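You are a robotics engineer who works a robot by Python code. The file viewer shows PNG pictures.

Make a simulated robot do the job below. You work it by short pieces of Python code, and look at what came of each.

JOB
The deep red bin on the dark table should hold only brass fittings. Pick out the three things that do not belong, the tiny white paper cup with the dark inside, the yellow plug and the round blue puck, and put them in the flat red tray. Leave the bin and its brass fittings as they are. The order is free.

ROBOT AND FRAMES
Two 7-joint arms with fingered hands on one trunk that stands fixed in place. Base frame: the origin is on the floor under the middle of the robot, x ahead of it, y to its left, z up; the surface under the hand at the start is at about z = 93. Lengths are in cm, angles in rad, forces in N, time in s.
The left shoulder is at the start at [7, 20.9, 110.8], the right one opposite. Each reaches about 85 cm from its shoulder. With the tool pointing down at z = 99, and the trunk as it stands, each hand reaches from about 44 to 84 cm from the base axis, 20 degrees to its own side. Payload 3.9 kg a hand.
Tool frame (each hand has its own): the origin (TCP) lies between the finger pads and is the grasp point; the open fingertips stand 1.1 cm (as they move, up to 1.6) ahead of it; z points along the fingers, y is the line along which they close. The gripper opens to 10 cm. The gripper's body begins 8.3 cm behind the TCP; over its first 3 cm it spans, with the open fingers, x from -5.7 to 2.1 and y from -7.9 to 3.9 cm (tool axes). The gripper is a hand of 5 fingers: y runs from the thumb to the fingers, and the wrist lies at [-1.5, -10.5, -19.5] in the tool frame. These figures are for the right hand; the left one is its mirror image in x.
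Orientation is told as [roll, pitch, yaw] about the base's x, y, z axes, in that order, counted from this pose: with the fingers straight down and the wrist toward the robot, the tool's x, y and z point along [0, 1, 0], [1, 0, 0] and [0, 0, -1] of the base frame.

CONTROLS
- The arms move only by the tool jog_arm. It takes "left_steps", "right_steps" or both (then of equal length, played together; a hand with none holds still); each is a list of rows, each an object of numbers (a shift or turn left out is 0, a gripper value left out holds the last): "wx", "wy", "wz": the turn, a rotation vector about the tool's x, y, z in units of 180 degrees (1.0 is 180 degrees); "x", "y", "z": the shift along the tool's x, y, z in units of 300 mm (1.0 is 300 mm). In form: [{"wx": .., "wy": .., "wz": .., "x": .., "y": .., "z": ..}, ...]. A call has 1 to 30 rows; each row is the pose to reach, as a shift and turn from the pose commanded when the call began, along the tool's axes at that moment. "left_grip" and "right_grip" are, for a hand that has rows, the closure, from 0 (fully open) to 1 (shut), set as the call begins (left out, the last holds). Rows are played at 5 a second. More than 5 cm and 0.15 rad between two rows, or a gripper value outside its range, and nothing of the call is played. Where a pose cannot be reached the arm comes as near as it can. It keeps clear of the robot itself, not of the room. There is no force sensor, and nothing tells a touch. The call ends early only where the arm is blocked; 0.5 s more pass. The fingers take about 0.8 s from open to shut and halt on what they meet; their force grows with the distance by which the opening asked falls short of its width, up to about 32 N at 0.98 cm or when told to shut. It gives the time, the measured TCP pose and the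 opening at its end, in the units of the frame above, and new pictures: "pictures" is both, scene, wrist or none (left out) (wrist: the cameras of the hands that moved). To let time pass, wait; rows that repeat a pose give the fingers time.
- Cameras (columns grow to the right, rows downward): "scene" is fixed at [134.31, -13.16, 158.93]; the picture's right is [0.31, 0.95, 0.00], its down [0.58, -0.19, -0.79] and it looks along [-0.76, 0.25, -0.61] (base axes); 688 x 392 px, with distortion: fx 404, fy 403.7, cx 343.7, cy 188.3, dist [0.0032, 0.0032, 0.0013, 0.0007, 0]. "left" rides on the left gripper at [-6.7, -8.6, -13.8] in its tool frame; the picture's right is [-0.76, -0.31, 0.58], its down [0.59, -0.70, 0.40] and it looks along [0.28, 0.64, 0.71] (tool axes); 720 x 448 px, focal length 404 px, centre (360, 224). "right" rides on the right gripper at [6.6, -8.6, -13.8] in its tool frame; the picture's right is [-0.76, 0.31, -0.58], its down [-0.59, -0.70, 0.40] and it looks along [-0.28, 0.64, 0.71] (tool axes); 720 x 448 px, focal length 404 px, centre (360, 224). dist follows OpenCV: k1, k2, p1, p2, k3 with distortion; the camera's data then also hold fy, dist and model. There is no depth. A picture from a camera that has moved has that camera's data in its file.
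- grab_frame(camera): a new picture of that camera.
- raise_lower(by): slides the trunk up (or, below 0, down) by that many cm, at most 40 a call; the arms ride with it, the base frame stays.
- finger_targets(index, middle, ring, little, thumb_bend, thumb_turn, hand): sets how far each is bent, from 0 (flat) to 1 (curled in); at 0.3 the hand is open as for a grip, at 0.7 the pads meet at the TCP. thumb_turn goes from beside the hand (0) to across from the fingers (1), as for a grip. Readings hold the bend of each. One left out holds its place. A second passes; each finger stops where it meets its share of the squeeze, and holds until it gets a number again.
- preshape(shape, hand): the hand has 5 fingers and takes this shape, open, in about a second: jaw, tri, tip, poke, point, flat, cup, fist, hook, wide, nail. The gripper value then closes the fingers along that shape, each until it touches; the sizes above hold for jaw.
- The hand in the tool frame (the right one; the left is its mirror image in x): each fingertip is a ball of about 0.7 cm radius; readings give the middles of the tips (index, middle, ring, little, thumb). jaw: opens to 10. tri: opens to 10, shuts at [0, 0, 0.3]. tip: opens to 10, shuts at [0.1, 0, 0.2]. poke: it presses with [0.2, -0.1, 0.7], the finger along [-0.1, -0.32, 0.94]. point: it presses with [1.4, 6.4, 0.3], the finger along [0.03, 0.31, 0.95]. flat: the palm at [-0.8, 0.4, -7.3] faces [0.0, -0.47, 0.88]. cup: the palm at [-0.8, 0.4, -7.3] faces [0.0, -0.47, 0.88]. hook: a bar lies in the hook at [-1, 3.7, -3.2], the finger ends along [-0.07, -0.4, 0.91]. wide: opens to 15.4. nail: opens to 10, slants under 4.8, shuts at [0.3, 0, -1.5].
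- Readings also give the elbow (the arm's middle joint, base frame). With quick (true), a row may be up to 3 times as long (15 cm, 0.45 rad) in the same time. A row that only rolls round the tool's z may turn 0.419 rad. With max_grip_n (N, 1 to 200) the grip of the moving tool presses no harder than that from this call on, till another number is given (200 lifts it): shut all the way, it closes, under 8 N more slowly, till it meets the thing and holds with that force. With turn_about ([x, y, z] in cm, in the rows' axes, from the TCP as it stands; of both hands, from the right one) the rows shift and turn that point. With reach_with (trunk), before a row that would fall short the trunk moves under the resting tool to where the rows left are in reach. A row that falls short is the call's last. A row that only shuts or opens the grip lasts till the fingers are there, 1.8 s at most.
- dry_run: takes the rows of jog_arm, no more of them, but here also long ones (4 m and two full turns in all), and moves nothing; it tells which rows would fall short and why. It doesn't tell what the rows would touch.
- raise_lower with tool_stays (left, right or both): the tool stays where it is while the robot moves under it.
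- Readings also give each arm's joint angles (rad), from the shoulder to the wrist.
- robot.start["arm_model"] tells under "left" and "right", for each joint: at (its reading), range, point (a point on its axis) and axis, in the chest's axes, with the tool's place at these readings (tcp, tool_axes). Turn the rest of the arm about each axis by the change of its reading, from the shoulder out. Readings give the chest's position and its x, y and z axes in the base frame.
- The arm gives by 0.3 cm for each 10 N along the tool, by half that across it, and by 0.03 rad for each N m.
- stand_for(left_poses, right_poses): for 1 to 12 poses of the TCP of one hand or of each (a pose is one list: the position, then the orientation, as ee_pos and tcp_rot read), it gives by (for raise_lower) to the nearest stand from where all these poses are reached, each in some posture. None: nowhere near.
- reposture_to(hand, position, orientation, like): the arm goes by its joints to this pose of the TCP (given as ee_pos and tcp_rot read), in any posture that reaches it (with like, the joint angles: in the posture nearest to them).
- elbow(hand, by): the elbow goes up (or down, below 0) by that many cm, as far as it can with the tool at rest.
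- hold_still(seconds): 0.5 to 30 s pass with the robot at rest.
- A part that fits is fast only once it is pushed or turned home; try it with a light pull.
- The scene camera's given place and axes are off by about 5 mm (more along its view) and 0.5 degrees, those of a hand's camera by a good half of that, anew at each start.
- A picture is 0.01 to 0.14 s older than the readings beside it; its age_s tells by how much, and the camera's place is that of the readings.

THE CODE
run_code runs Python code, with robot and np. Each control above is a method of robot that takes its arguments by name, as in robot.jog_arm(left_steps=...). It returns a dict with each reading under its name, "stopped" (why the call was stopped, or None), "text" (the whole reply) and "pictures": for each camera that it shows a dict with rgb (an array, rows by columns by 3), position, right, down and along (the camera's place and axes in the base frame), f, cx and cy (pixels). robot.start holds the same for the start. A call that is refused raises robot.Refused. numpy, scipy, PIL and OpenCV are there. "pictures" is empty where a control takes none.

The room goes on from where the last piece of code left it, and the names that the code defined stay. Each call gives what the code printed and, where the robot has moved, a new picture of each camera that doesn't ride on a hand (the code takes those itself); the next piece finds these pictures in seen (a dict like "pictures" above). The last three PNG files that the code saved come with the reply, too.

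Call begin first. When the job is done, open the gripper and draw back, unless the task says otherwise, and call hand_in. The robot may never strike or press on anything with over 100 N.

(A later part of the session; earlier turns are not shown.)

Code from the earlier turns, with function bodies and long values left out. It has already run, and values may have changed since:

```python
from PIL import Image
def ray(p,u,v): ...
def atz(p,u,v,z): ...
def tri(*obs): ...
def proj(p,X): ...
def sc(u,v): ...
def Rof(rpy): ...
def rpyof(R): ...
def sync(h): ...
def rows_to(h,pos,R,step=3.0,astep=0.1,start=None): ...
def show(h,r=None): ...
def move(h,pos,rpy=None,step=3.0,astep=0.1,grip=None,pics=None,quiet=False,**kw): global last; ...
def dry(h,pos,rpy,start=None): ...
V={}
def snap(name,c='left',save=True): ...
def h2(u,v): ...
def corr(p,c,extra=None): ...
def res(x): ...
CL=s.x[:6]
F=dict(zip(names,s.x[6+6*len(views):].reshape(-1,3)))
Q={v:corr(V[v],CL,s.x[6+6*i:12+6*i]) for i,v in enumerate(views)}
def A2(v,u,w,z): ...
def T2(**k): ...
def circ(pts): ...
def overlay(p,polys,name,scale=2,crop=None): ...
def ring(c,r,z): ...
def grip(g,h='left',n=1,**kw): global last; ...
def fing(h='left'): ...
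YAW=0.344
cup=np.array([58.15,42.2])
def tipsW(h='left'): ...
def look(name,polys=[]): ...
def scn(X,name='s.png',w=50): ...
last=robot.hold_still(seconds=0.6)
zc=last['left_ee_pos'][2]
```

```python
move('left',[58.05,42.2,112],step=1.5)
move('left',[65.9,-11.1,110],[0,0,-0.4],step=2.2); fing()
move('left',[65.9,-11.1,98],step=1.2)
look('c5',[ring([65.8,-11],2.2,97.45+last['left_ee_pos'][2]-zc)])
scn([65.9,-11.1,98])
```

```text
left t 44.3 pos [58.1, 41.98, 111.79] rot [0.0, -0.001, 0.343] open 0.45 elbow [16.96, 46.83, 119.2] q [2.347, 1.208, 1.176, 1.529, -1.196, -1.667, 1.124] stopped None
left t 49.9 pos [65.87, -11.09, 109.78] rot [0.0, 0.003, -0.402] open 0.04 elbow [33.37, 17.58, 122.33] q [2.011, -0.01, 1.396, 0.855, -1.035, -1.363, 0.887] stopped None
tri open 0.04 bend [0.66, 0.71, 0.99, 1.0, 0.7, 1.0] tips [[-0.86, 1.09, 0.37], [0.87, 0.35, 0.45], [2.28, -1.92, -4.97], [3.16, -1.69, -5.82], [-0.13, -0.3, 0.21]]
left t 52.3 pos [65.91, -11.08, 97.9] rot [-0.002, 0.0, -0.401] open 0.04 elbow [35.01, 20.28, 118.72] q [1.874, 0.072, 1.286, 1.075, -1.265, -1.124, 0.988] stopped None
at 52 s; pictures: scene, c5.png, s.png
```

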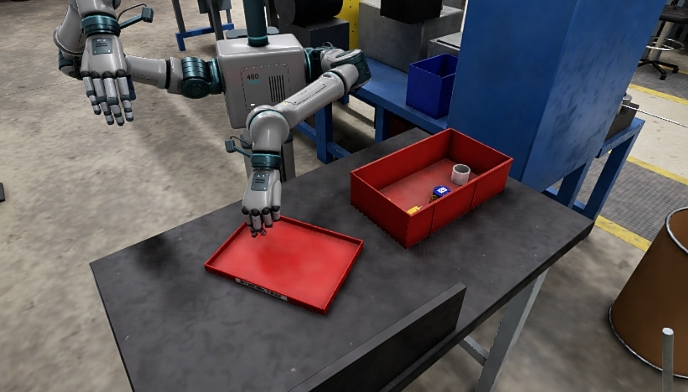

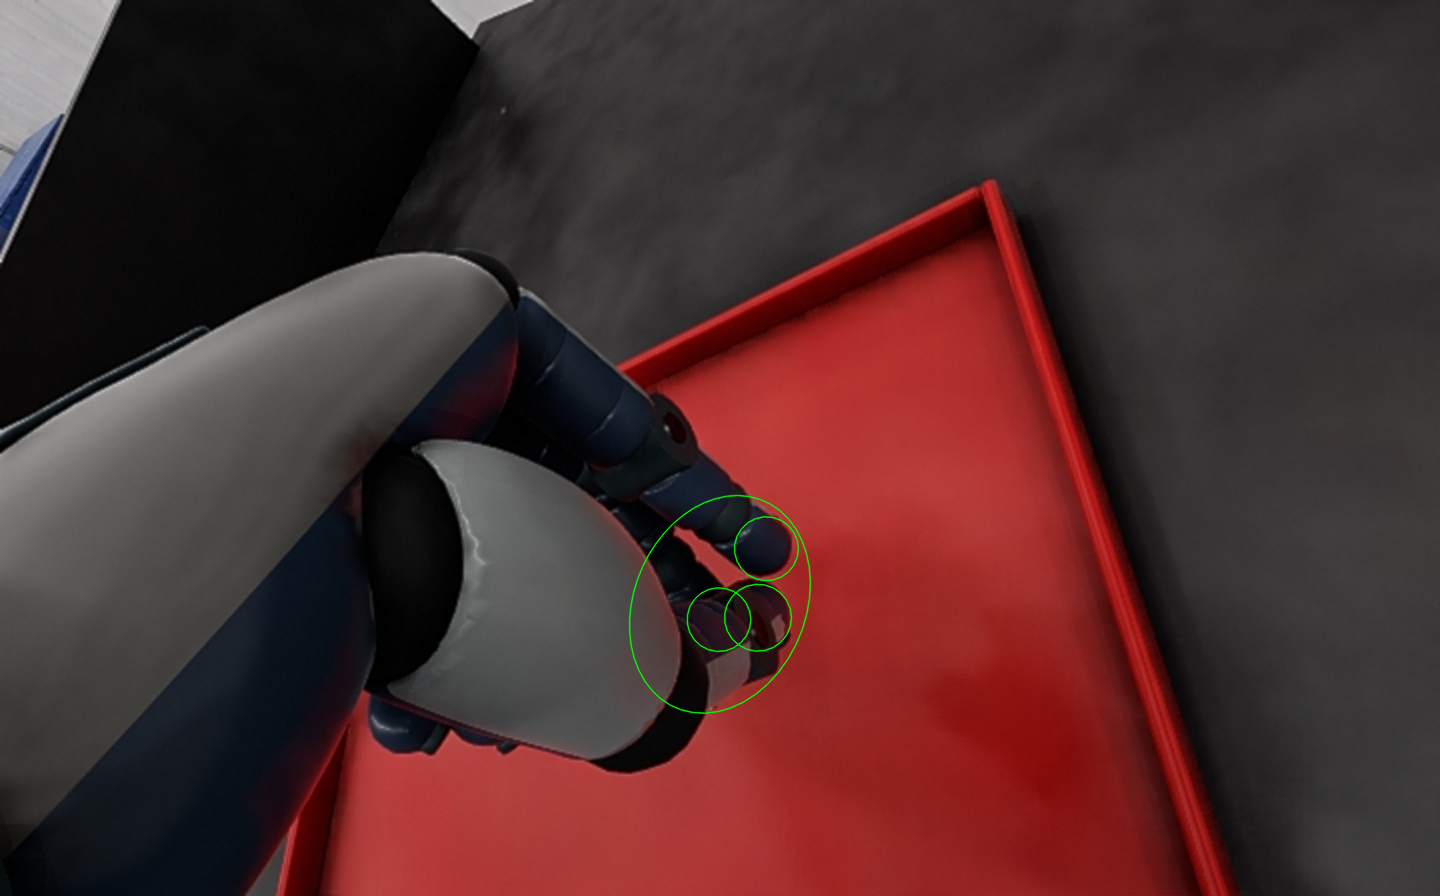

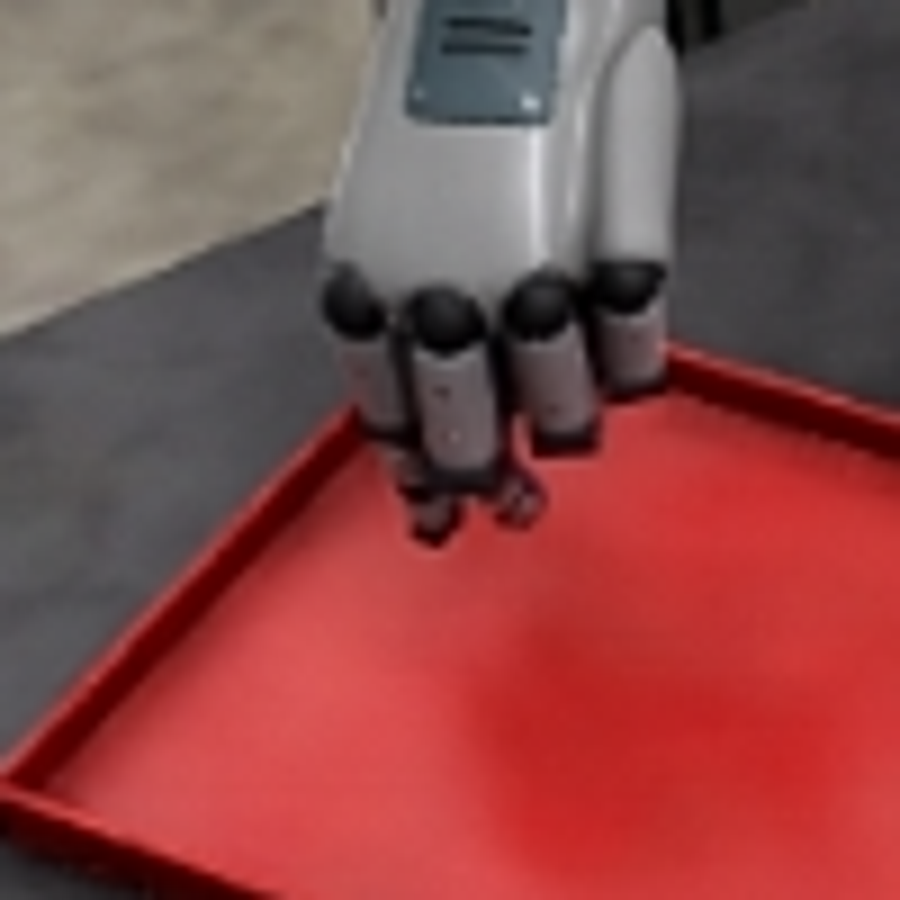

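```python
Q['c5']=corr(V['c5'],CL)
print('tray rim',T2(T1=(1243,156),T2=(1273,214),c5=(990,183)),'floor',T2(T1=(1240,183),T2=(1270,250),c5=(988,226)))
move('left',[65,-8,112],grip=0.0)
move('left',[58,42,110],[0,0,-0.25])
look('d1',[ring(F[k],0.9,97.15) for k in ['fitF','fitM','fitN']]+[ring(cup,2.2,97.45)])
move('left',[58,44,107],[0,0,0.358])
look('d2',[ring(F[k],0.9,97.15) for k in ['fitF','fitM','fitN']]+[ring(cup,2.2,97.45)])
im=V['c4']['rgb'][220:400,290:470]
Image.fromarray((255*(im/255.)**0.5).astype(np.uint8)).resize((900,900),Image.BICUBIC).save('c4z.png')
```

```text
tray rim (array([ 69.84, -23.54,  94.6 ]), array([0.02, 0.05, 0.04])) floor (array([ 69.28, -22.55,  94.32]), array([0.02, 0.01, 0.02]))
left t 53.9 pos [65.1, -8.2, 111.81] rot [-0.004, -0.001, -0.402] open 9.96 elbow [32.79, 20.91, 123.89] q [2.056, 0.103, 1.41, 0.974, -1.014, -1.395, 0.904] stopped None
left t 57.8 pos [58.02, 41.9, 109.82] rot [0.002, 0.001, -0.251] open 9.96 elbow [16.99, 47.78, 116.54] q [2.119, 1.265, 1.407, 1.403, -0.942, -1.559, 0.354] stopped None
left t 59.5 pos [58.08, 44.14, 106.8] rot [0.001, -0.002, 0.361] open 9.96 elbow [16.2, 47.62, 115.79] q [2.171, 1.3, 1.293, 1.583, -1.312, -1.606, 1.11] stopped None
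at 60 s; pictures: scene, d1.png, d2.png, c4z.png
```

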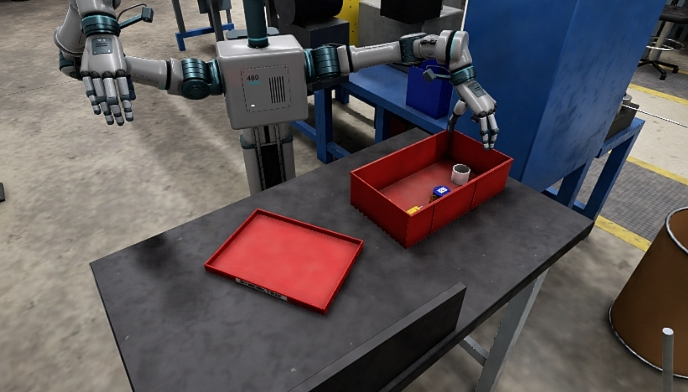

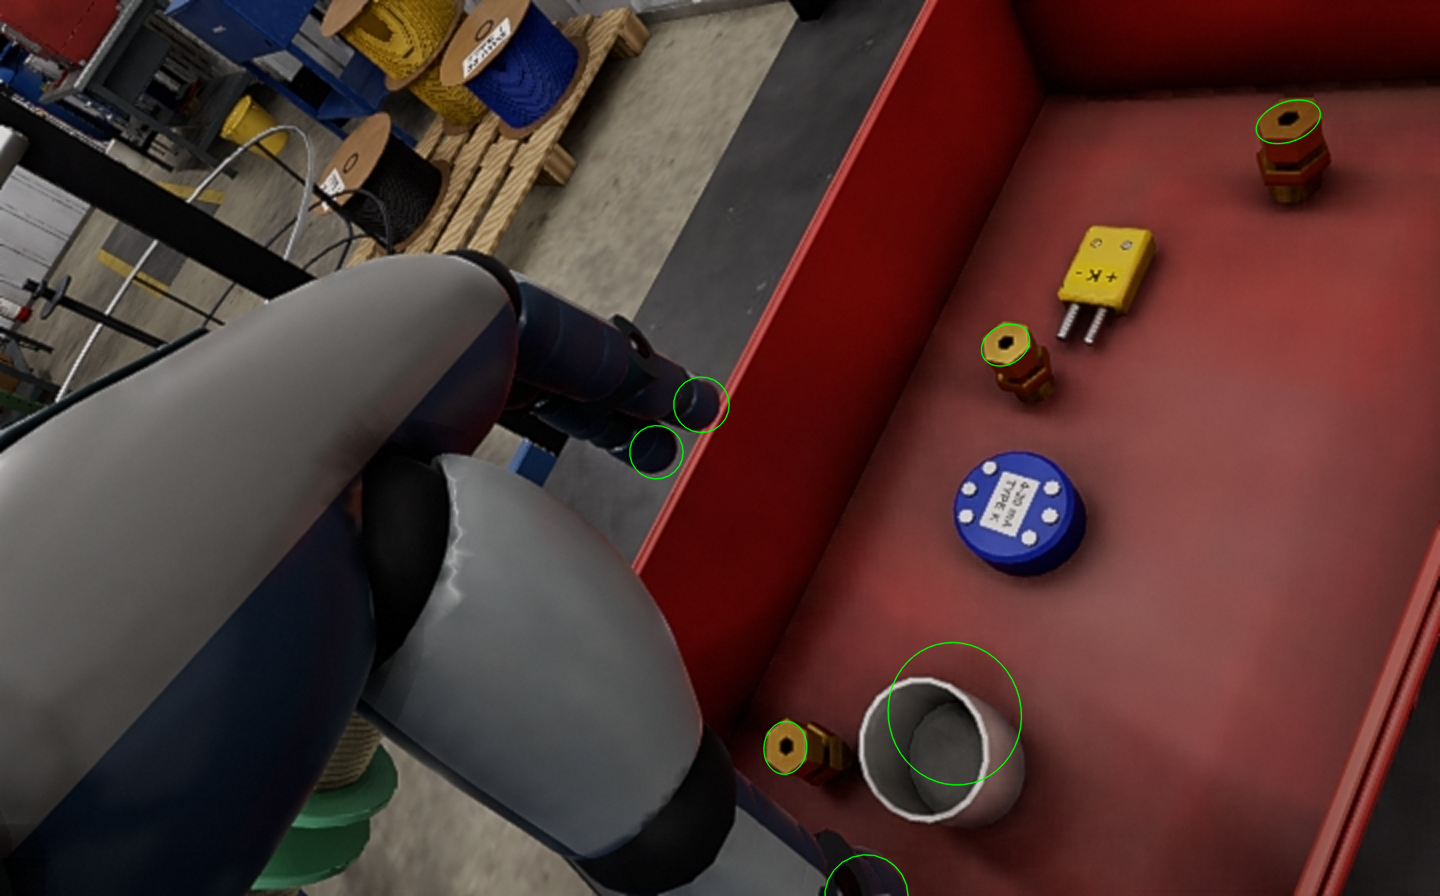

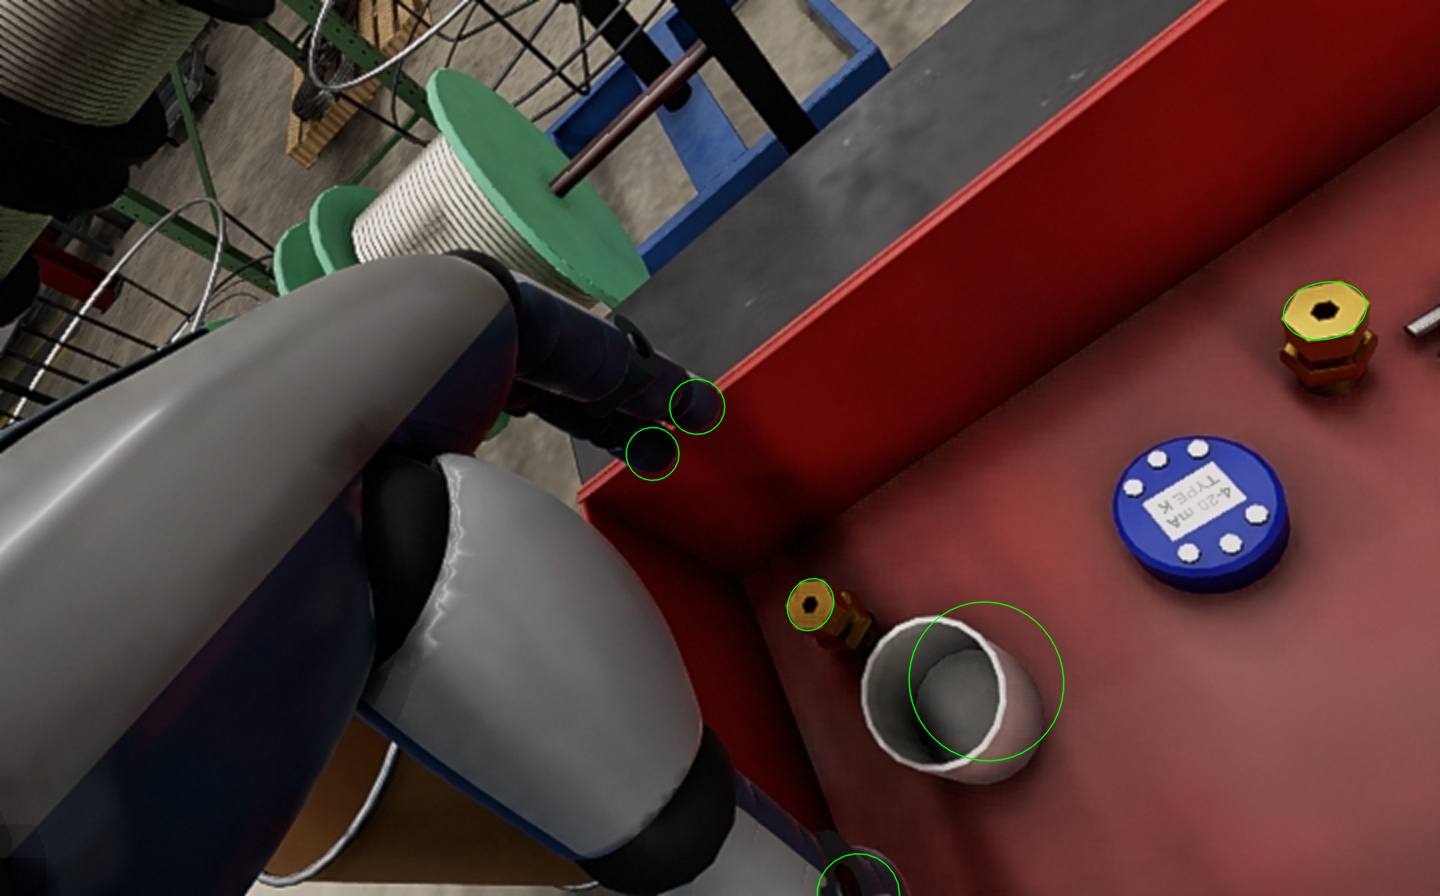

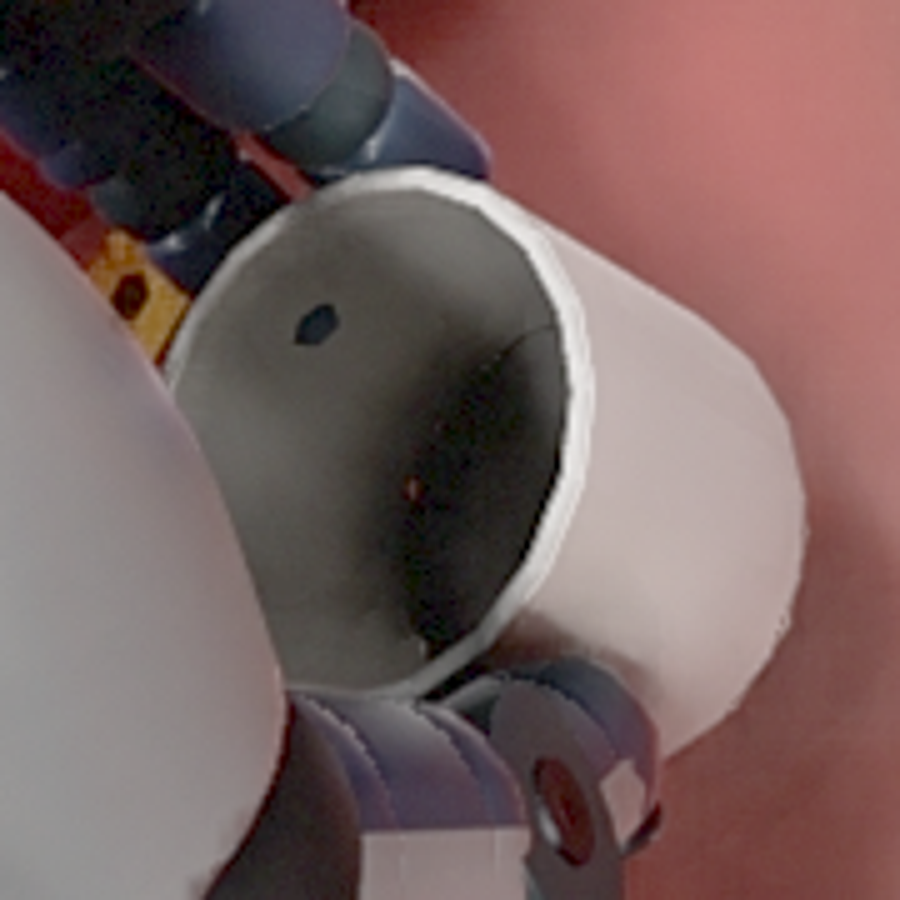

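```python
c1=circ([A2('d1',u,w,97.44) for u,w in [(859,745),(918,677),(990,752),(930,823)]])
c2=circ([A2('d2',u,w,97.44) for u,w in [(862,690),(930,616),(1006,690),(935,769)]])
print(c1,c2)
cup=(c1[0]+c2[0])/2
U=np.array([np.cos(YAW),np.sin(YAW)]);W=np.array([-U[1],U[0]]);A0=np.array([58.0,12.45])
uv=lambda X:np.array([(np.array(X)[:2]-A0)@U,(np.array(X)[:2]-A0)@W])
print(uv(cup),uv(F['Cf']),uv(A2('d2',578,497,103.2)),uv(F['fitF']))
move('left',[*cup,107],[0,0,0.0],grip=0.36)
move('left',[cup[0]-0.1,cup[1],99.5],step=1.2)
look('c6',[ring(cup,2.2,97.45),ring(F['fitF'],0.9,97.1)])
scn([*cup,100])
```

```text
(array([58.02, 43.72]), np.float64(2.2196000795295308)) (array([58.06, 43.76]), np.float64(2.1839800843740775))
[10.59 29.44] [19.79 35.43] [20.09 35.88] [15.25 31.97]
left t 60.8 pos [58.08, 43.77, 106.81] rot [0.004, -0.001, -0.005] open 6.48 elbow [15.96, 48.01, 115.38] q [2.147, 1.323, 1.325, 1.504, -1.136, -1.489, 0.609] stopped None
left t 62.8 pos [57.95, 43.53, 99.31] rot [0.004, -0.001, -0.003] open 6.46 elbow [14.2, 48.97, 113.55] q [2.065, 1.398, 1.237, 1.606, -1.264, -1.283, 0.578] stopped None
at 63 s; pictures: scene, c6.png, s.png
```

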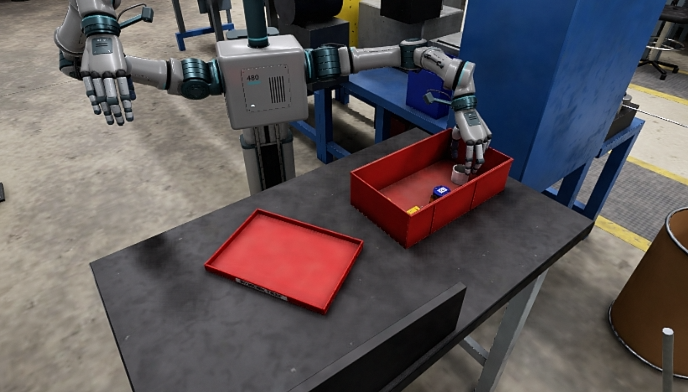

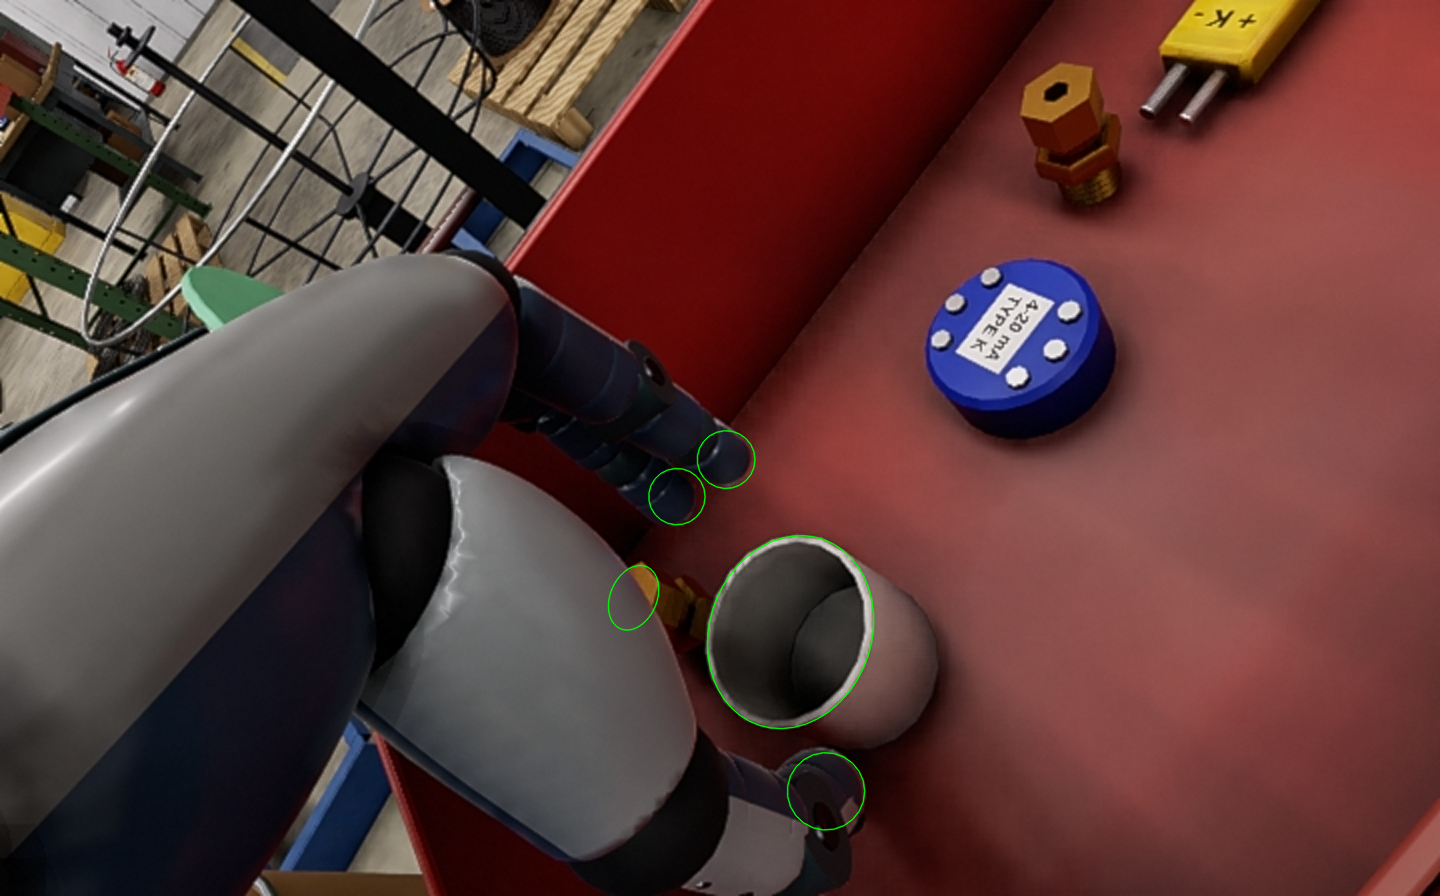

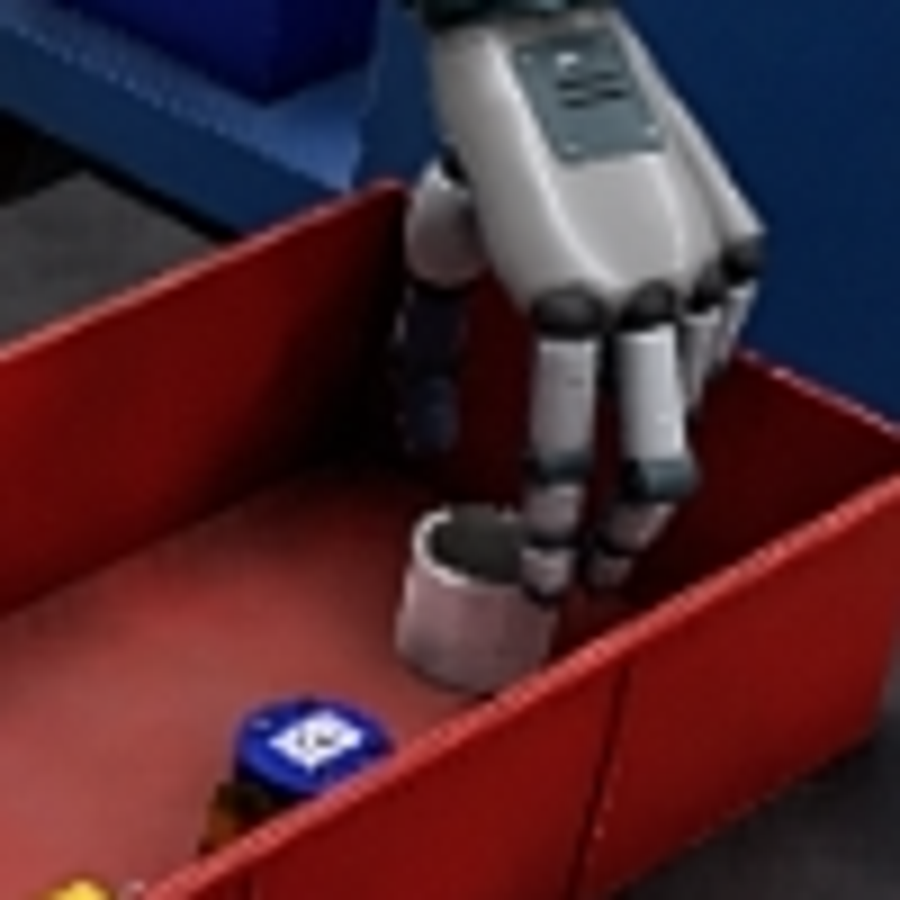

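```python
cp=np.array([cup[0]+0.1,cup[1]+0.15])
move('left',[*cp,95.85],step=0.6)
look('c7',[ring(cup,2.2,97.45),ring(F['fitF'],0.9,97.1)])
grip(0.655,max_grip_n=3); fing()
last=robot.hold_still(seconds=1); fing(); show('left')
zc=last['left_ee_pos'][2]
look('c8',[ring(cup,2.2,97.45)])
move('left',[*cp,96.9],step=0.3); fing()
for i in range(3):
    last=robot.hold_still(seconds=1.5); fing()
look('c9',[ring(cup,2.2,97.45+last['left_ee_pos'][2]-zc)])
```

```text
left t 64.5 pos [58.2, 43.86, 95.8] rot [0.004, -0.001, -0.003] open 6.46 elbow [14.68, 49.1, 112.71] q [2.021, 1.41, 1.194, 1.614, -1.318, -1.176, 0.55] stopped None
tri open 3.64 bend [0.58, 0.59, 0.97, 0.99, 0.53, 1.0] tips [[-0.92, 2.06, 0.41], [0.99, 2.08, 0.41], [2.33, -1.8, -4.56], [3.32, -1.71, -5.41], [0.02, -2.99, 0.29]]
tri open 3.37 bend [0.58, 0.59, 0.96, 0.98, 0.52, 1.0] tips [[-0.95, 2.02, 0.37], [0.83, 2.1, 0.38], [2.45, -1.8, -4.53], [3.27, -1.64, -5.34], [-0.03, -3.23, 0.27]]
left t 66.8 pos [58.2, 43.85, 95.8] rot [0.004, -0.001, -0.003] open 3.37 elbow [14.03, 49.06, 113.1] q [2.021, 1.41, 1.194, 1.614, -1.316, -1.176, 0.55] stopped None
left t 68.1 pos [58.29, 43.76, 96.7] rot [0.004, -0.001, -0.003] open 3.3 elbow [14.23, 48.69, 113.18] q [2.037, 1.405, 1.201, 1.609, -1.3, -1.203, 0.555] stopped None
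tri open 3.3 bend [0.57, 0.59, 0.95, 0.97, 0.52, 1.0] tips [[-0.8, 2.17, 0.41], [0.81, 2.12, 0.39], [2.27, -1.67, -4.35], [3.24, -1.74, -5.09], [-0.03, -3.23, 0.27]]
tri open 3.3 bend [0.57, 0.59, 0.95, 0.97, 0.52, 1.0] tips [[-0.8, 2.17, 0.41], [0.81, 2.12, 0.39], [2.27, -1.67, -4.35], [3.36, -1.58, -5.04], [-0.03, -3.23, 0.27]]
tri open 3.3 bend [0.57, 0.59, 0.95, 0.97, 0.52, 1.0] tips [[-0.8, 2.17, 0.41], [0.81, 2.12, 0.39], [2.27, -1.67, -4.35], [3.36, -1.58, -5.04], [-0.03, -3.23, 0.27]]
tri open 3.3 bend [0.57, 0.59, 0.95, 0.97, 0.52, 1.0] tips [[-0.8, 2.17, 0.41], [0.81, 2.12, 0.39], [2.27, -1.67, -4.35], [3.36, -1.58, -5.04], [-0.03, -3.23, 0.27]]
at 73 s; pictures: scene, c7.png, c8.png, c9.png
```

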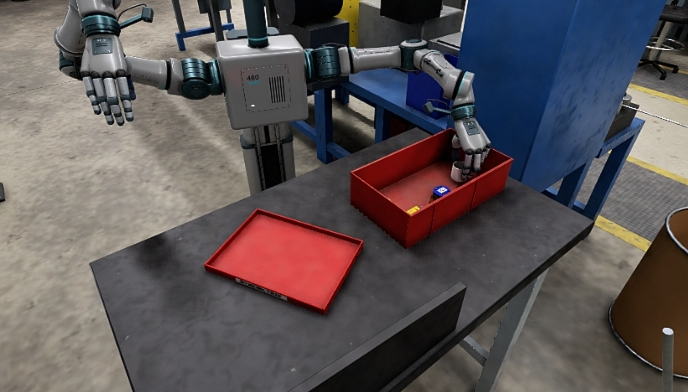

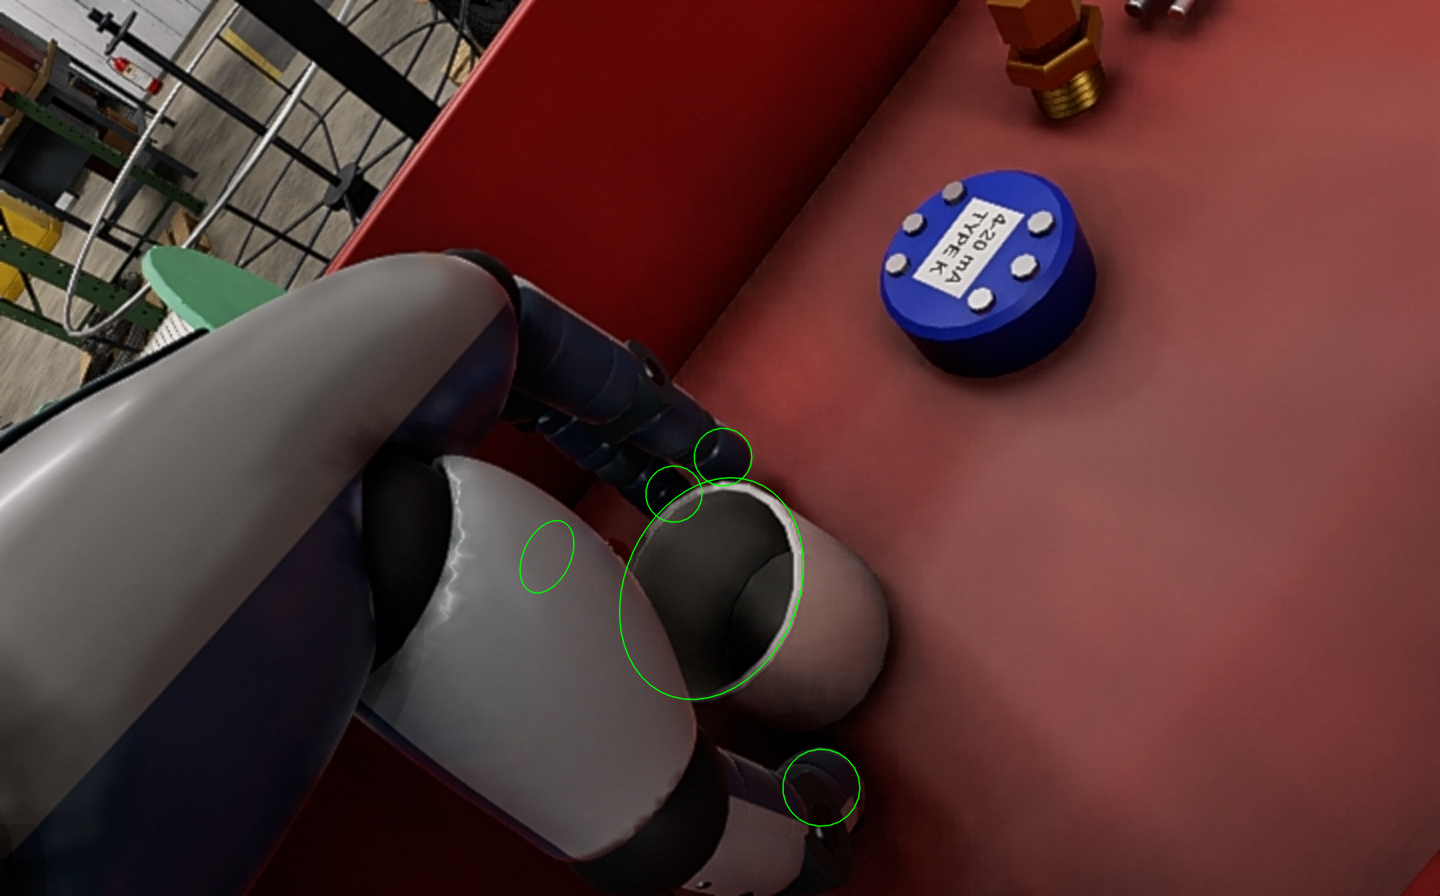

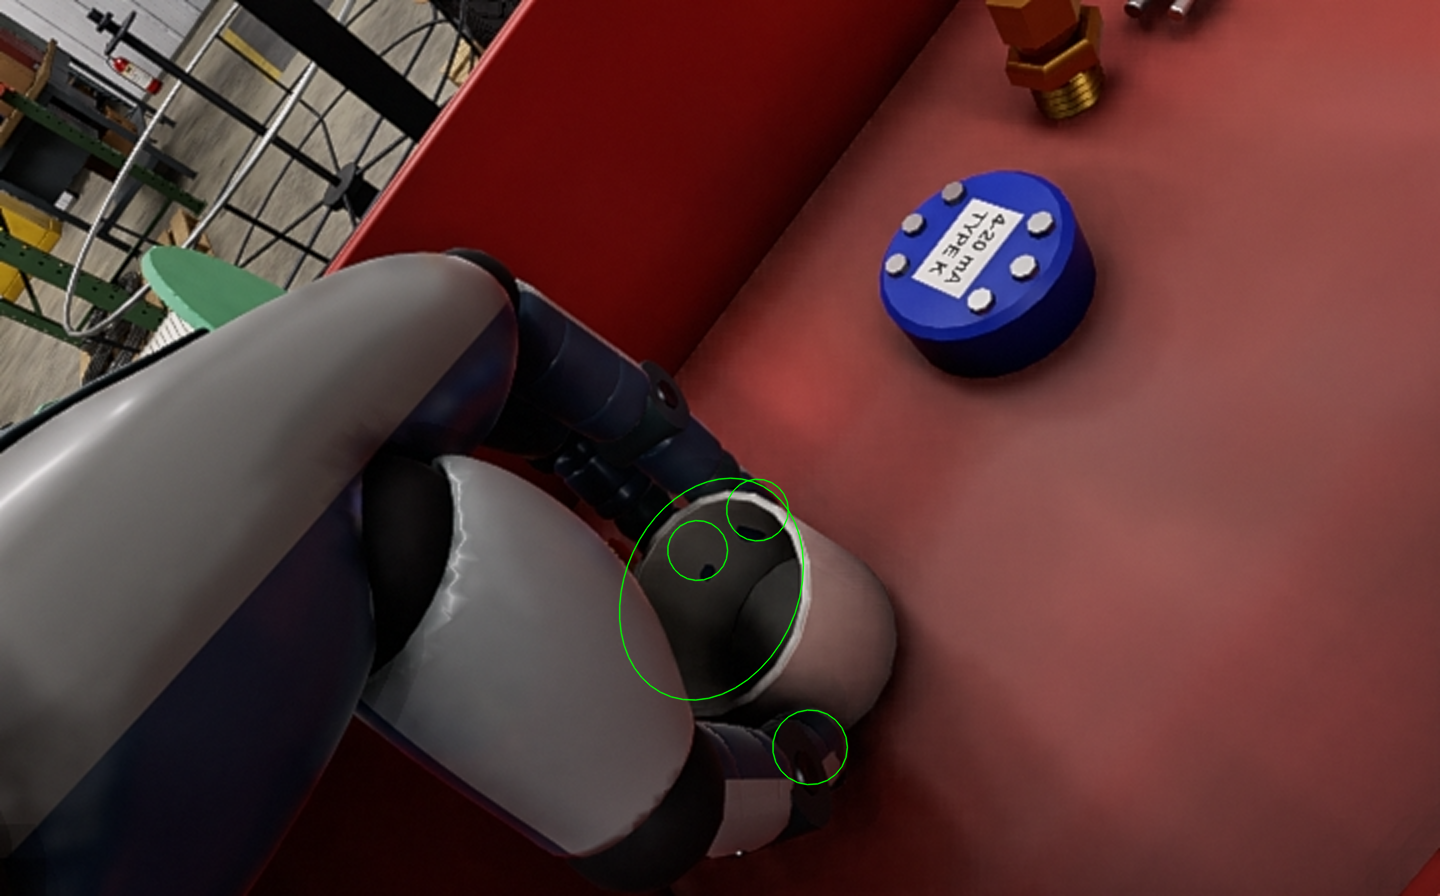

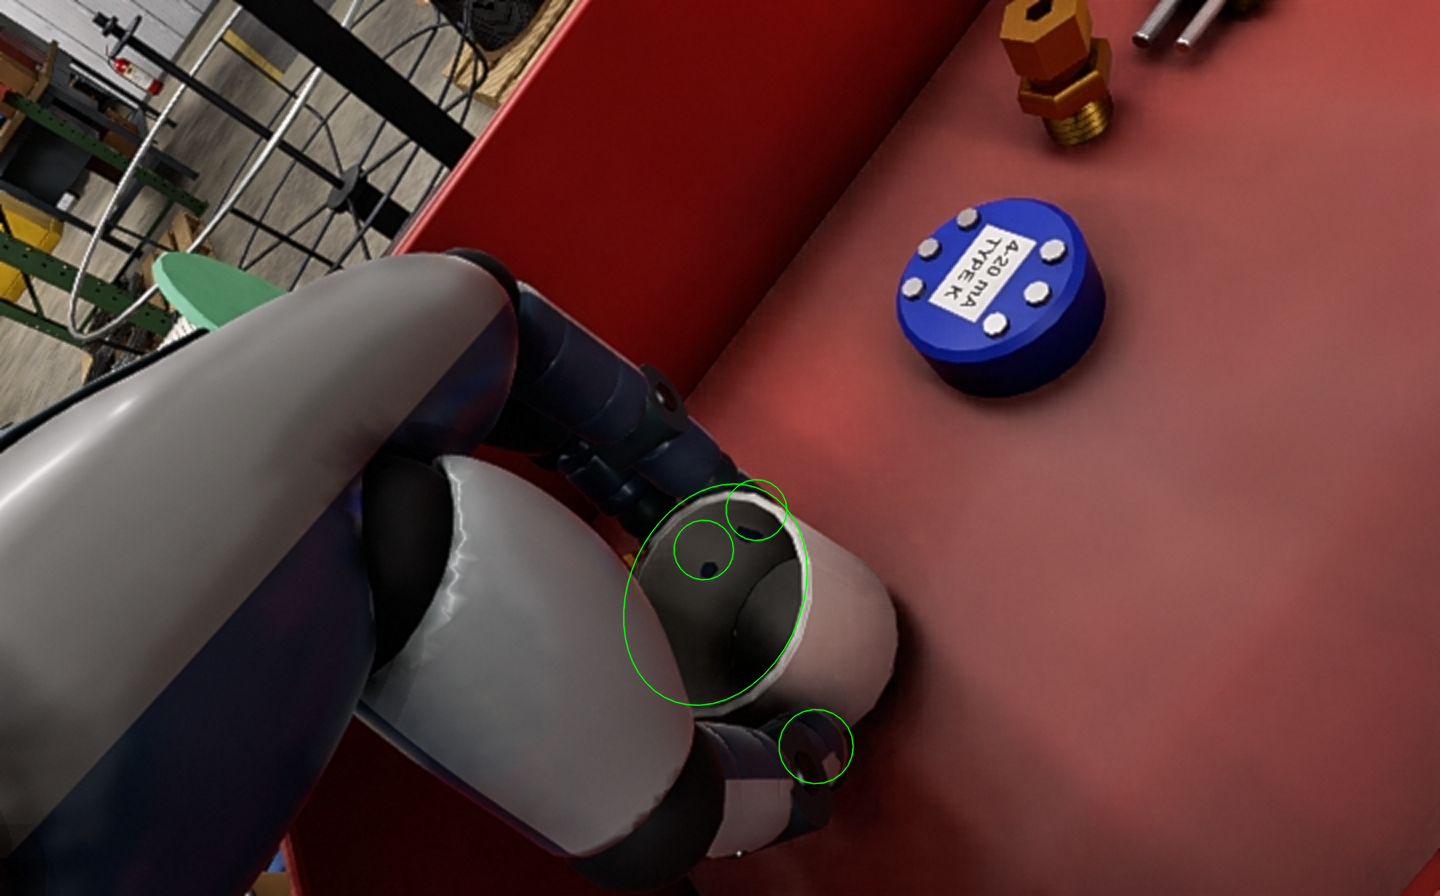

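```python
xy=lambda u,v:A0+u*U+v*W
q=xy(8,26.5)
move('left',[*q,96.9],step=0.4); fing()
for z in [98.4,96.9,98.4,96.9]:
    move('left',[*q,z],step=0.8,quiet=True); fing()
look('c10',[ring(q+[-0.4,-0.15],2.2,97.45+last['left_ee_pos'][2]-zc),ring(F['fitF'],0.9,97.1)])
scn([*q,100])
```

```text
left t 75.1 pos [56.72, 39.99, 96.75] rot [0.004, -0.001, -0.003] open 3.3 elbow [13.59, 48.82, 113.06] q [2.063, 1.435, 1.19, 1.758, -1.363, -1.237, 0.702] stopped None
tri open 3.3 bend [0.57, 0.59, 0.95, 0.97, 0.52, 1.0] tips [[-0.8, 2.17, 0.41], [0.81, 2.12, 0.39], [2.27, -1.67, -4.35], [3.36, -1.58, -5.04], [-0.03, -3.23, 0.27]]
tri open 3.3 bend [0.57, 0.59, 0.95, 0.97, 0.52, 1.0] tips [[-0.8, 2.17, 0.41], [0.81, 2.12, 0.39], [2.27, -1.67, -4.35], [3.36, -1.58, -5.04], [-0.03, -3.23, 0.27]]
tri open 3.3 bend [0.57, 0.59, 0.95, 0.97, 0.52, 1.0] tips [[-0.8, 2.17, 0.41], [0.81, 2.12, 0.39], [2.27, -1.67, -4.35], [3.36, -1.58, -5.04], [-0.03, -3.23, 0.27]]
tri open 3.3 bend [0.57, 0.59, 0.95, 0.97, 0.52, 1.0] tips [[-0.8, 2.17, 0.41], [0.81, 2.12, 0.39], [2.27, -1.67, -4.35], [3.36, -1.58, -5.04], [-0.03, -3.23, 0.27]]
tri open 3.3 bend [0.57, 0.59, 0.95, 0.97, 0.52, 1.0] tips [[-0.8, 2.17, 0.41], [0.81, 2.12, 0.39], [2.27, -1.67, -4.35], [3.36, -1.58, -5.04], [-0.03, -3.23, 0.27]]
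at 78 s; pictures: scene, c10.png, s.png
```

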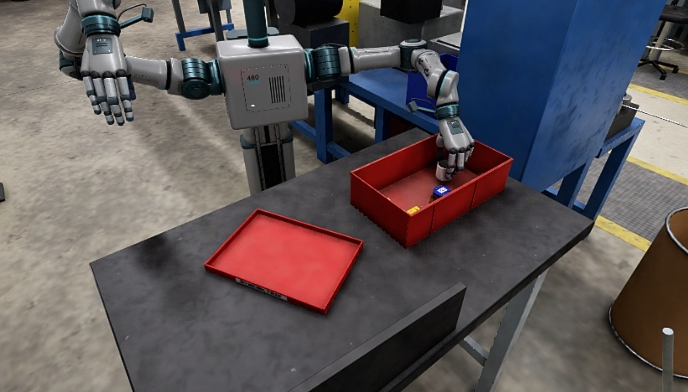

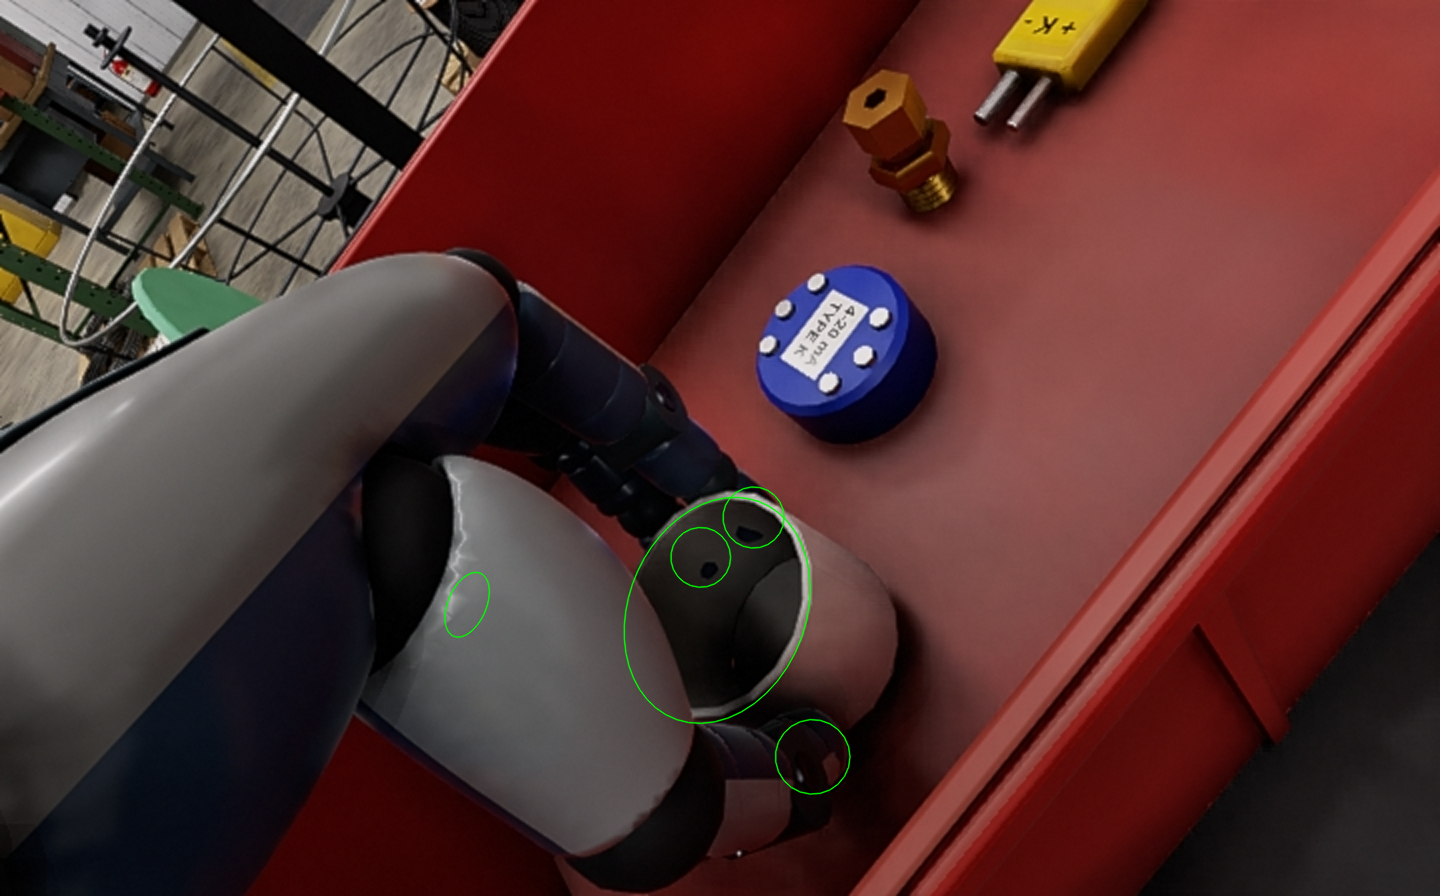

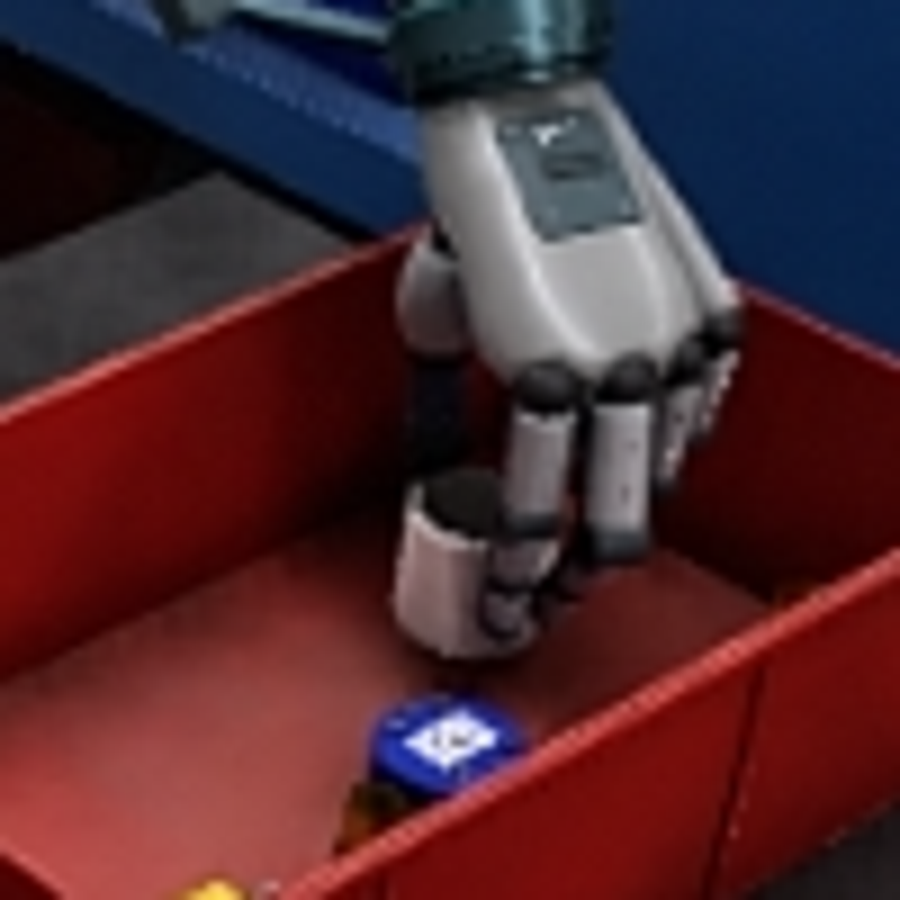

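```python
def carry(pos,rpy=None,step=1.0,astep=0.05):
    o=last['left_opening']
    move('left',pos,rpy,step=step,astep=astep,quiet=True)
    print(last['time_s'],last['left_ee_pos'],'open',last['left_opening'],last['left_fingertips'][0],last['left_fingertips'][1],last['left_fingertips'][4])
    if abs(last['left_opening']-o)>0.2: raise RuntimeError('opening changed')
carry([*q,101],step=0.6)
carry([*q,108],step=0.7)
carry([*xy(3,18),108],step=0.9)
carry([*xy(2,-5),108],[0,0,-0.2],step=1.1)
look('c11')
carry([65.9,-11.1,101],[0,0,-0.4],step=1.0)
carry([65.9,-11.1,97.3],step=0.6)
look('c12')
scn([65.9,-11.1,98])
```

```text
80.0 [56.68, 40.12, 100.83] open 3.3 [-0.8, 2.17, 0.41] [0.81, 2.12, 0.39] [-0.03, -3.23, 0.27]
82.5 [56.59, 39.98, 107.78] open 3.3 [-0.8, 2.17, 0.41] [0.81, 2.12, 0.39] [-0.03, -3.23, 0.27]
85.1 [54.69, 30.3, 107.77] open 3.3 [-0.8, 2.17, 0.41] [0.81, 2.12, 0.39] [-0.03, -3.23, 0.27]
89.7 [61.61, 8.21, 107.77] open 3.3 [-0.8, 2.17, 0.41] [0.81, 2.12, 0.39] [-0.03, -3.23, 0.27]
94.4 [66.01, -11.21, 100.79] open 3.3 [-0.8, 2.17, 0.41] [0.81, 2.12, 0.39] [-0.03, -3.23, 0.27]
96.2 [65.91, -11.16, 97.07] open 3.3 [-0.8, 2.17, 0.41] [0.81, 2.12, 0.39] [-0.03, -3.23, 0.27]
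at 96 s; pictures: scene, c11.png, c12.png, s.png
```

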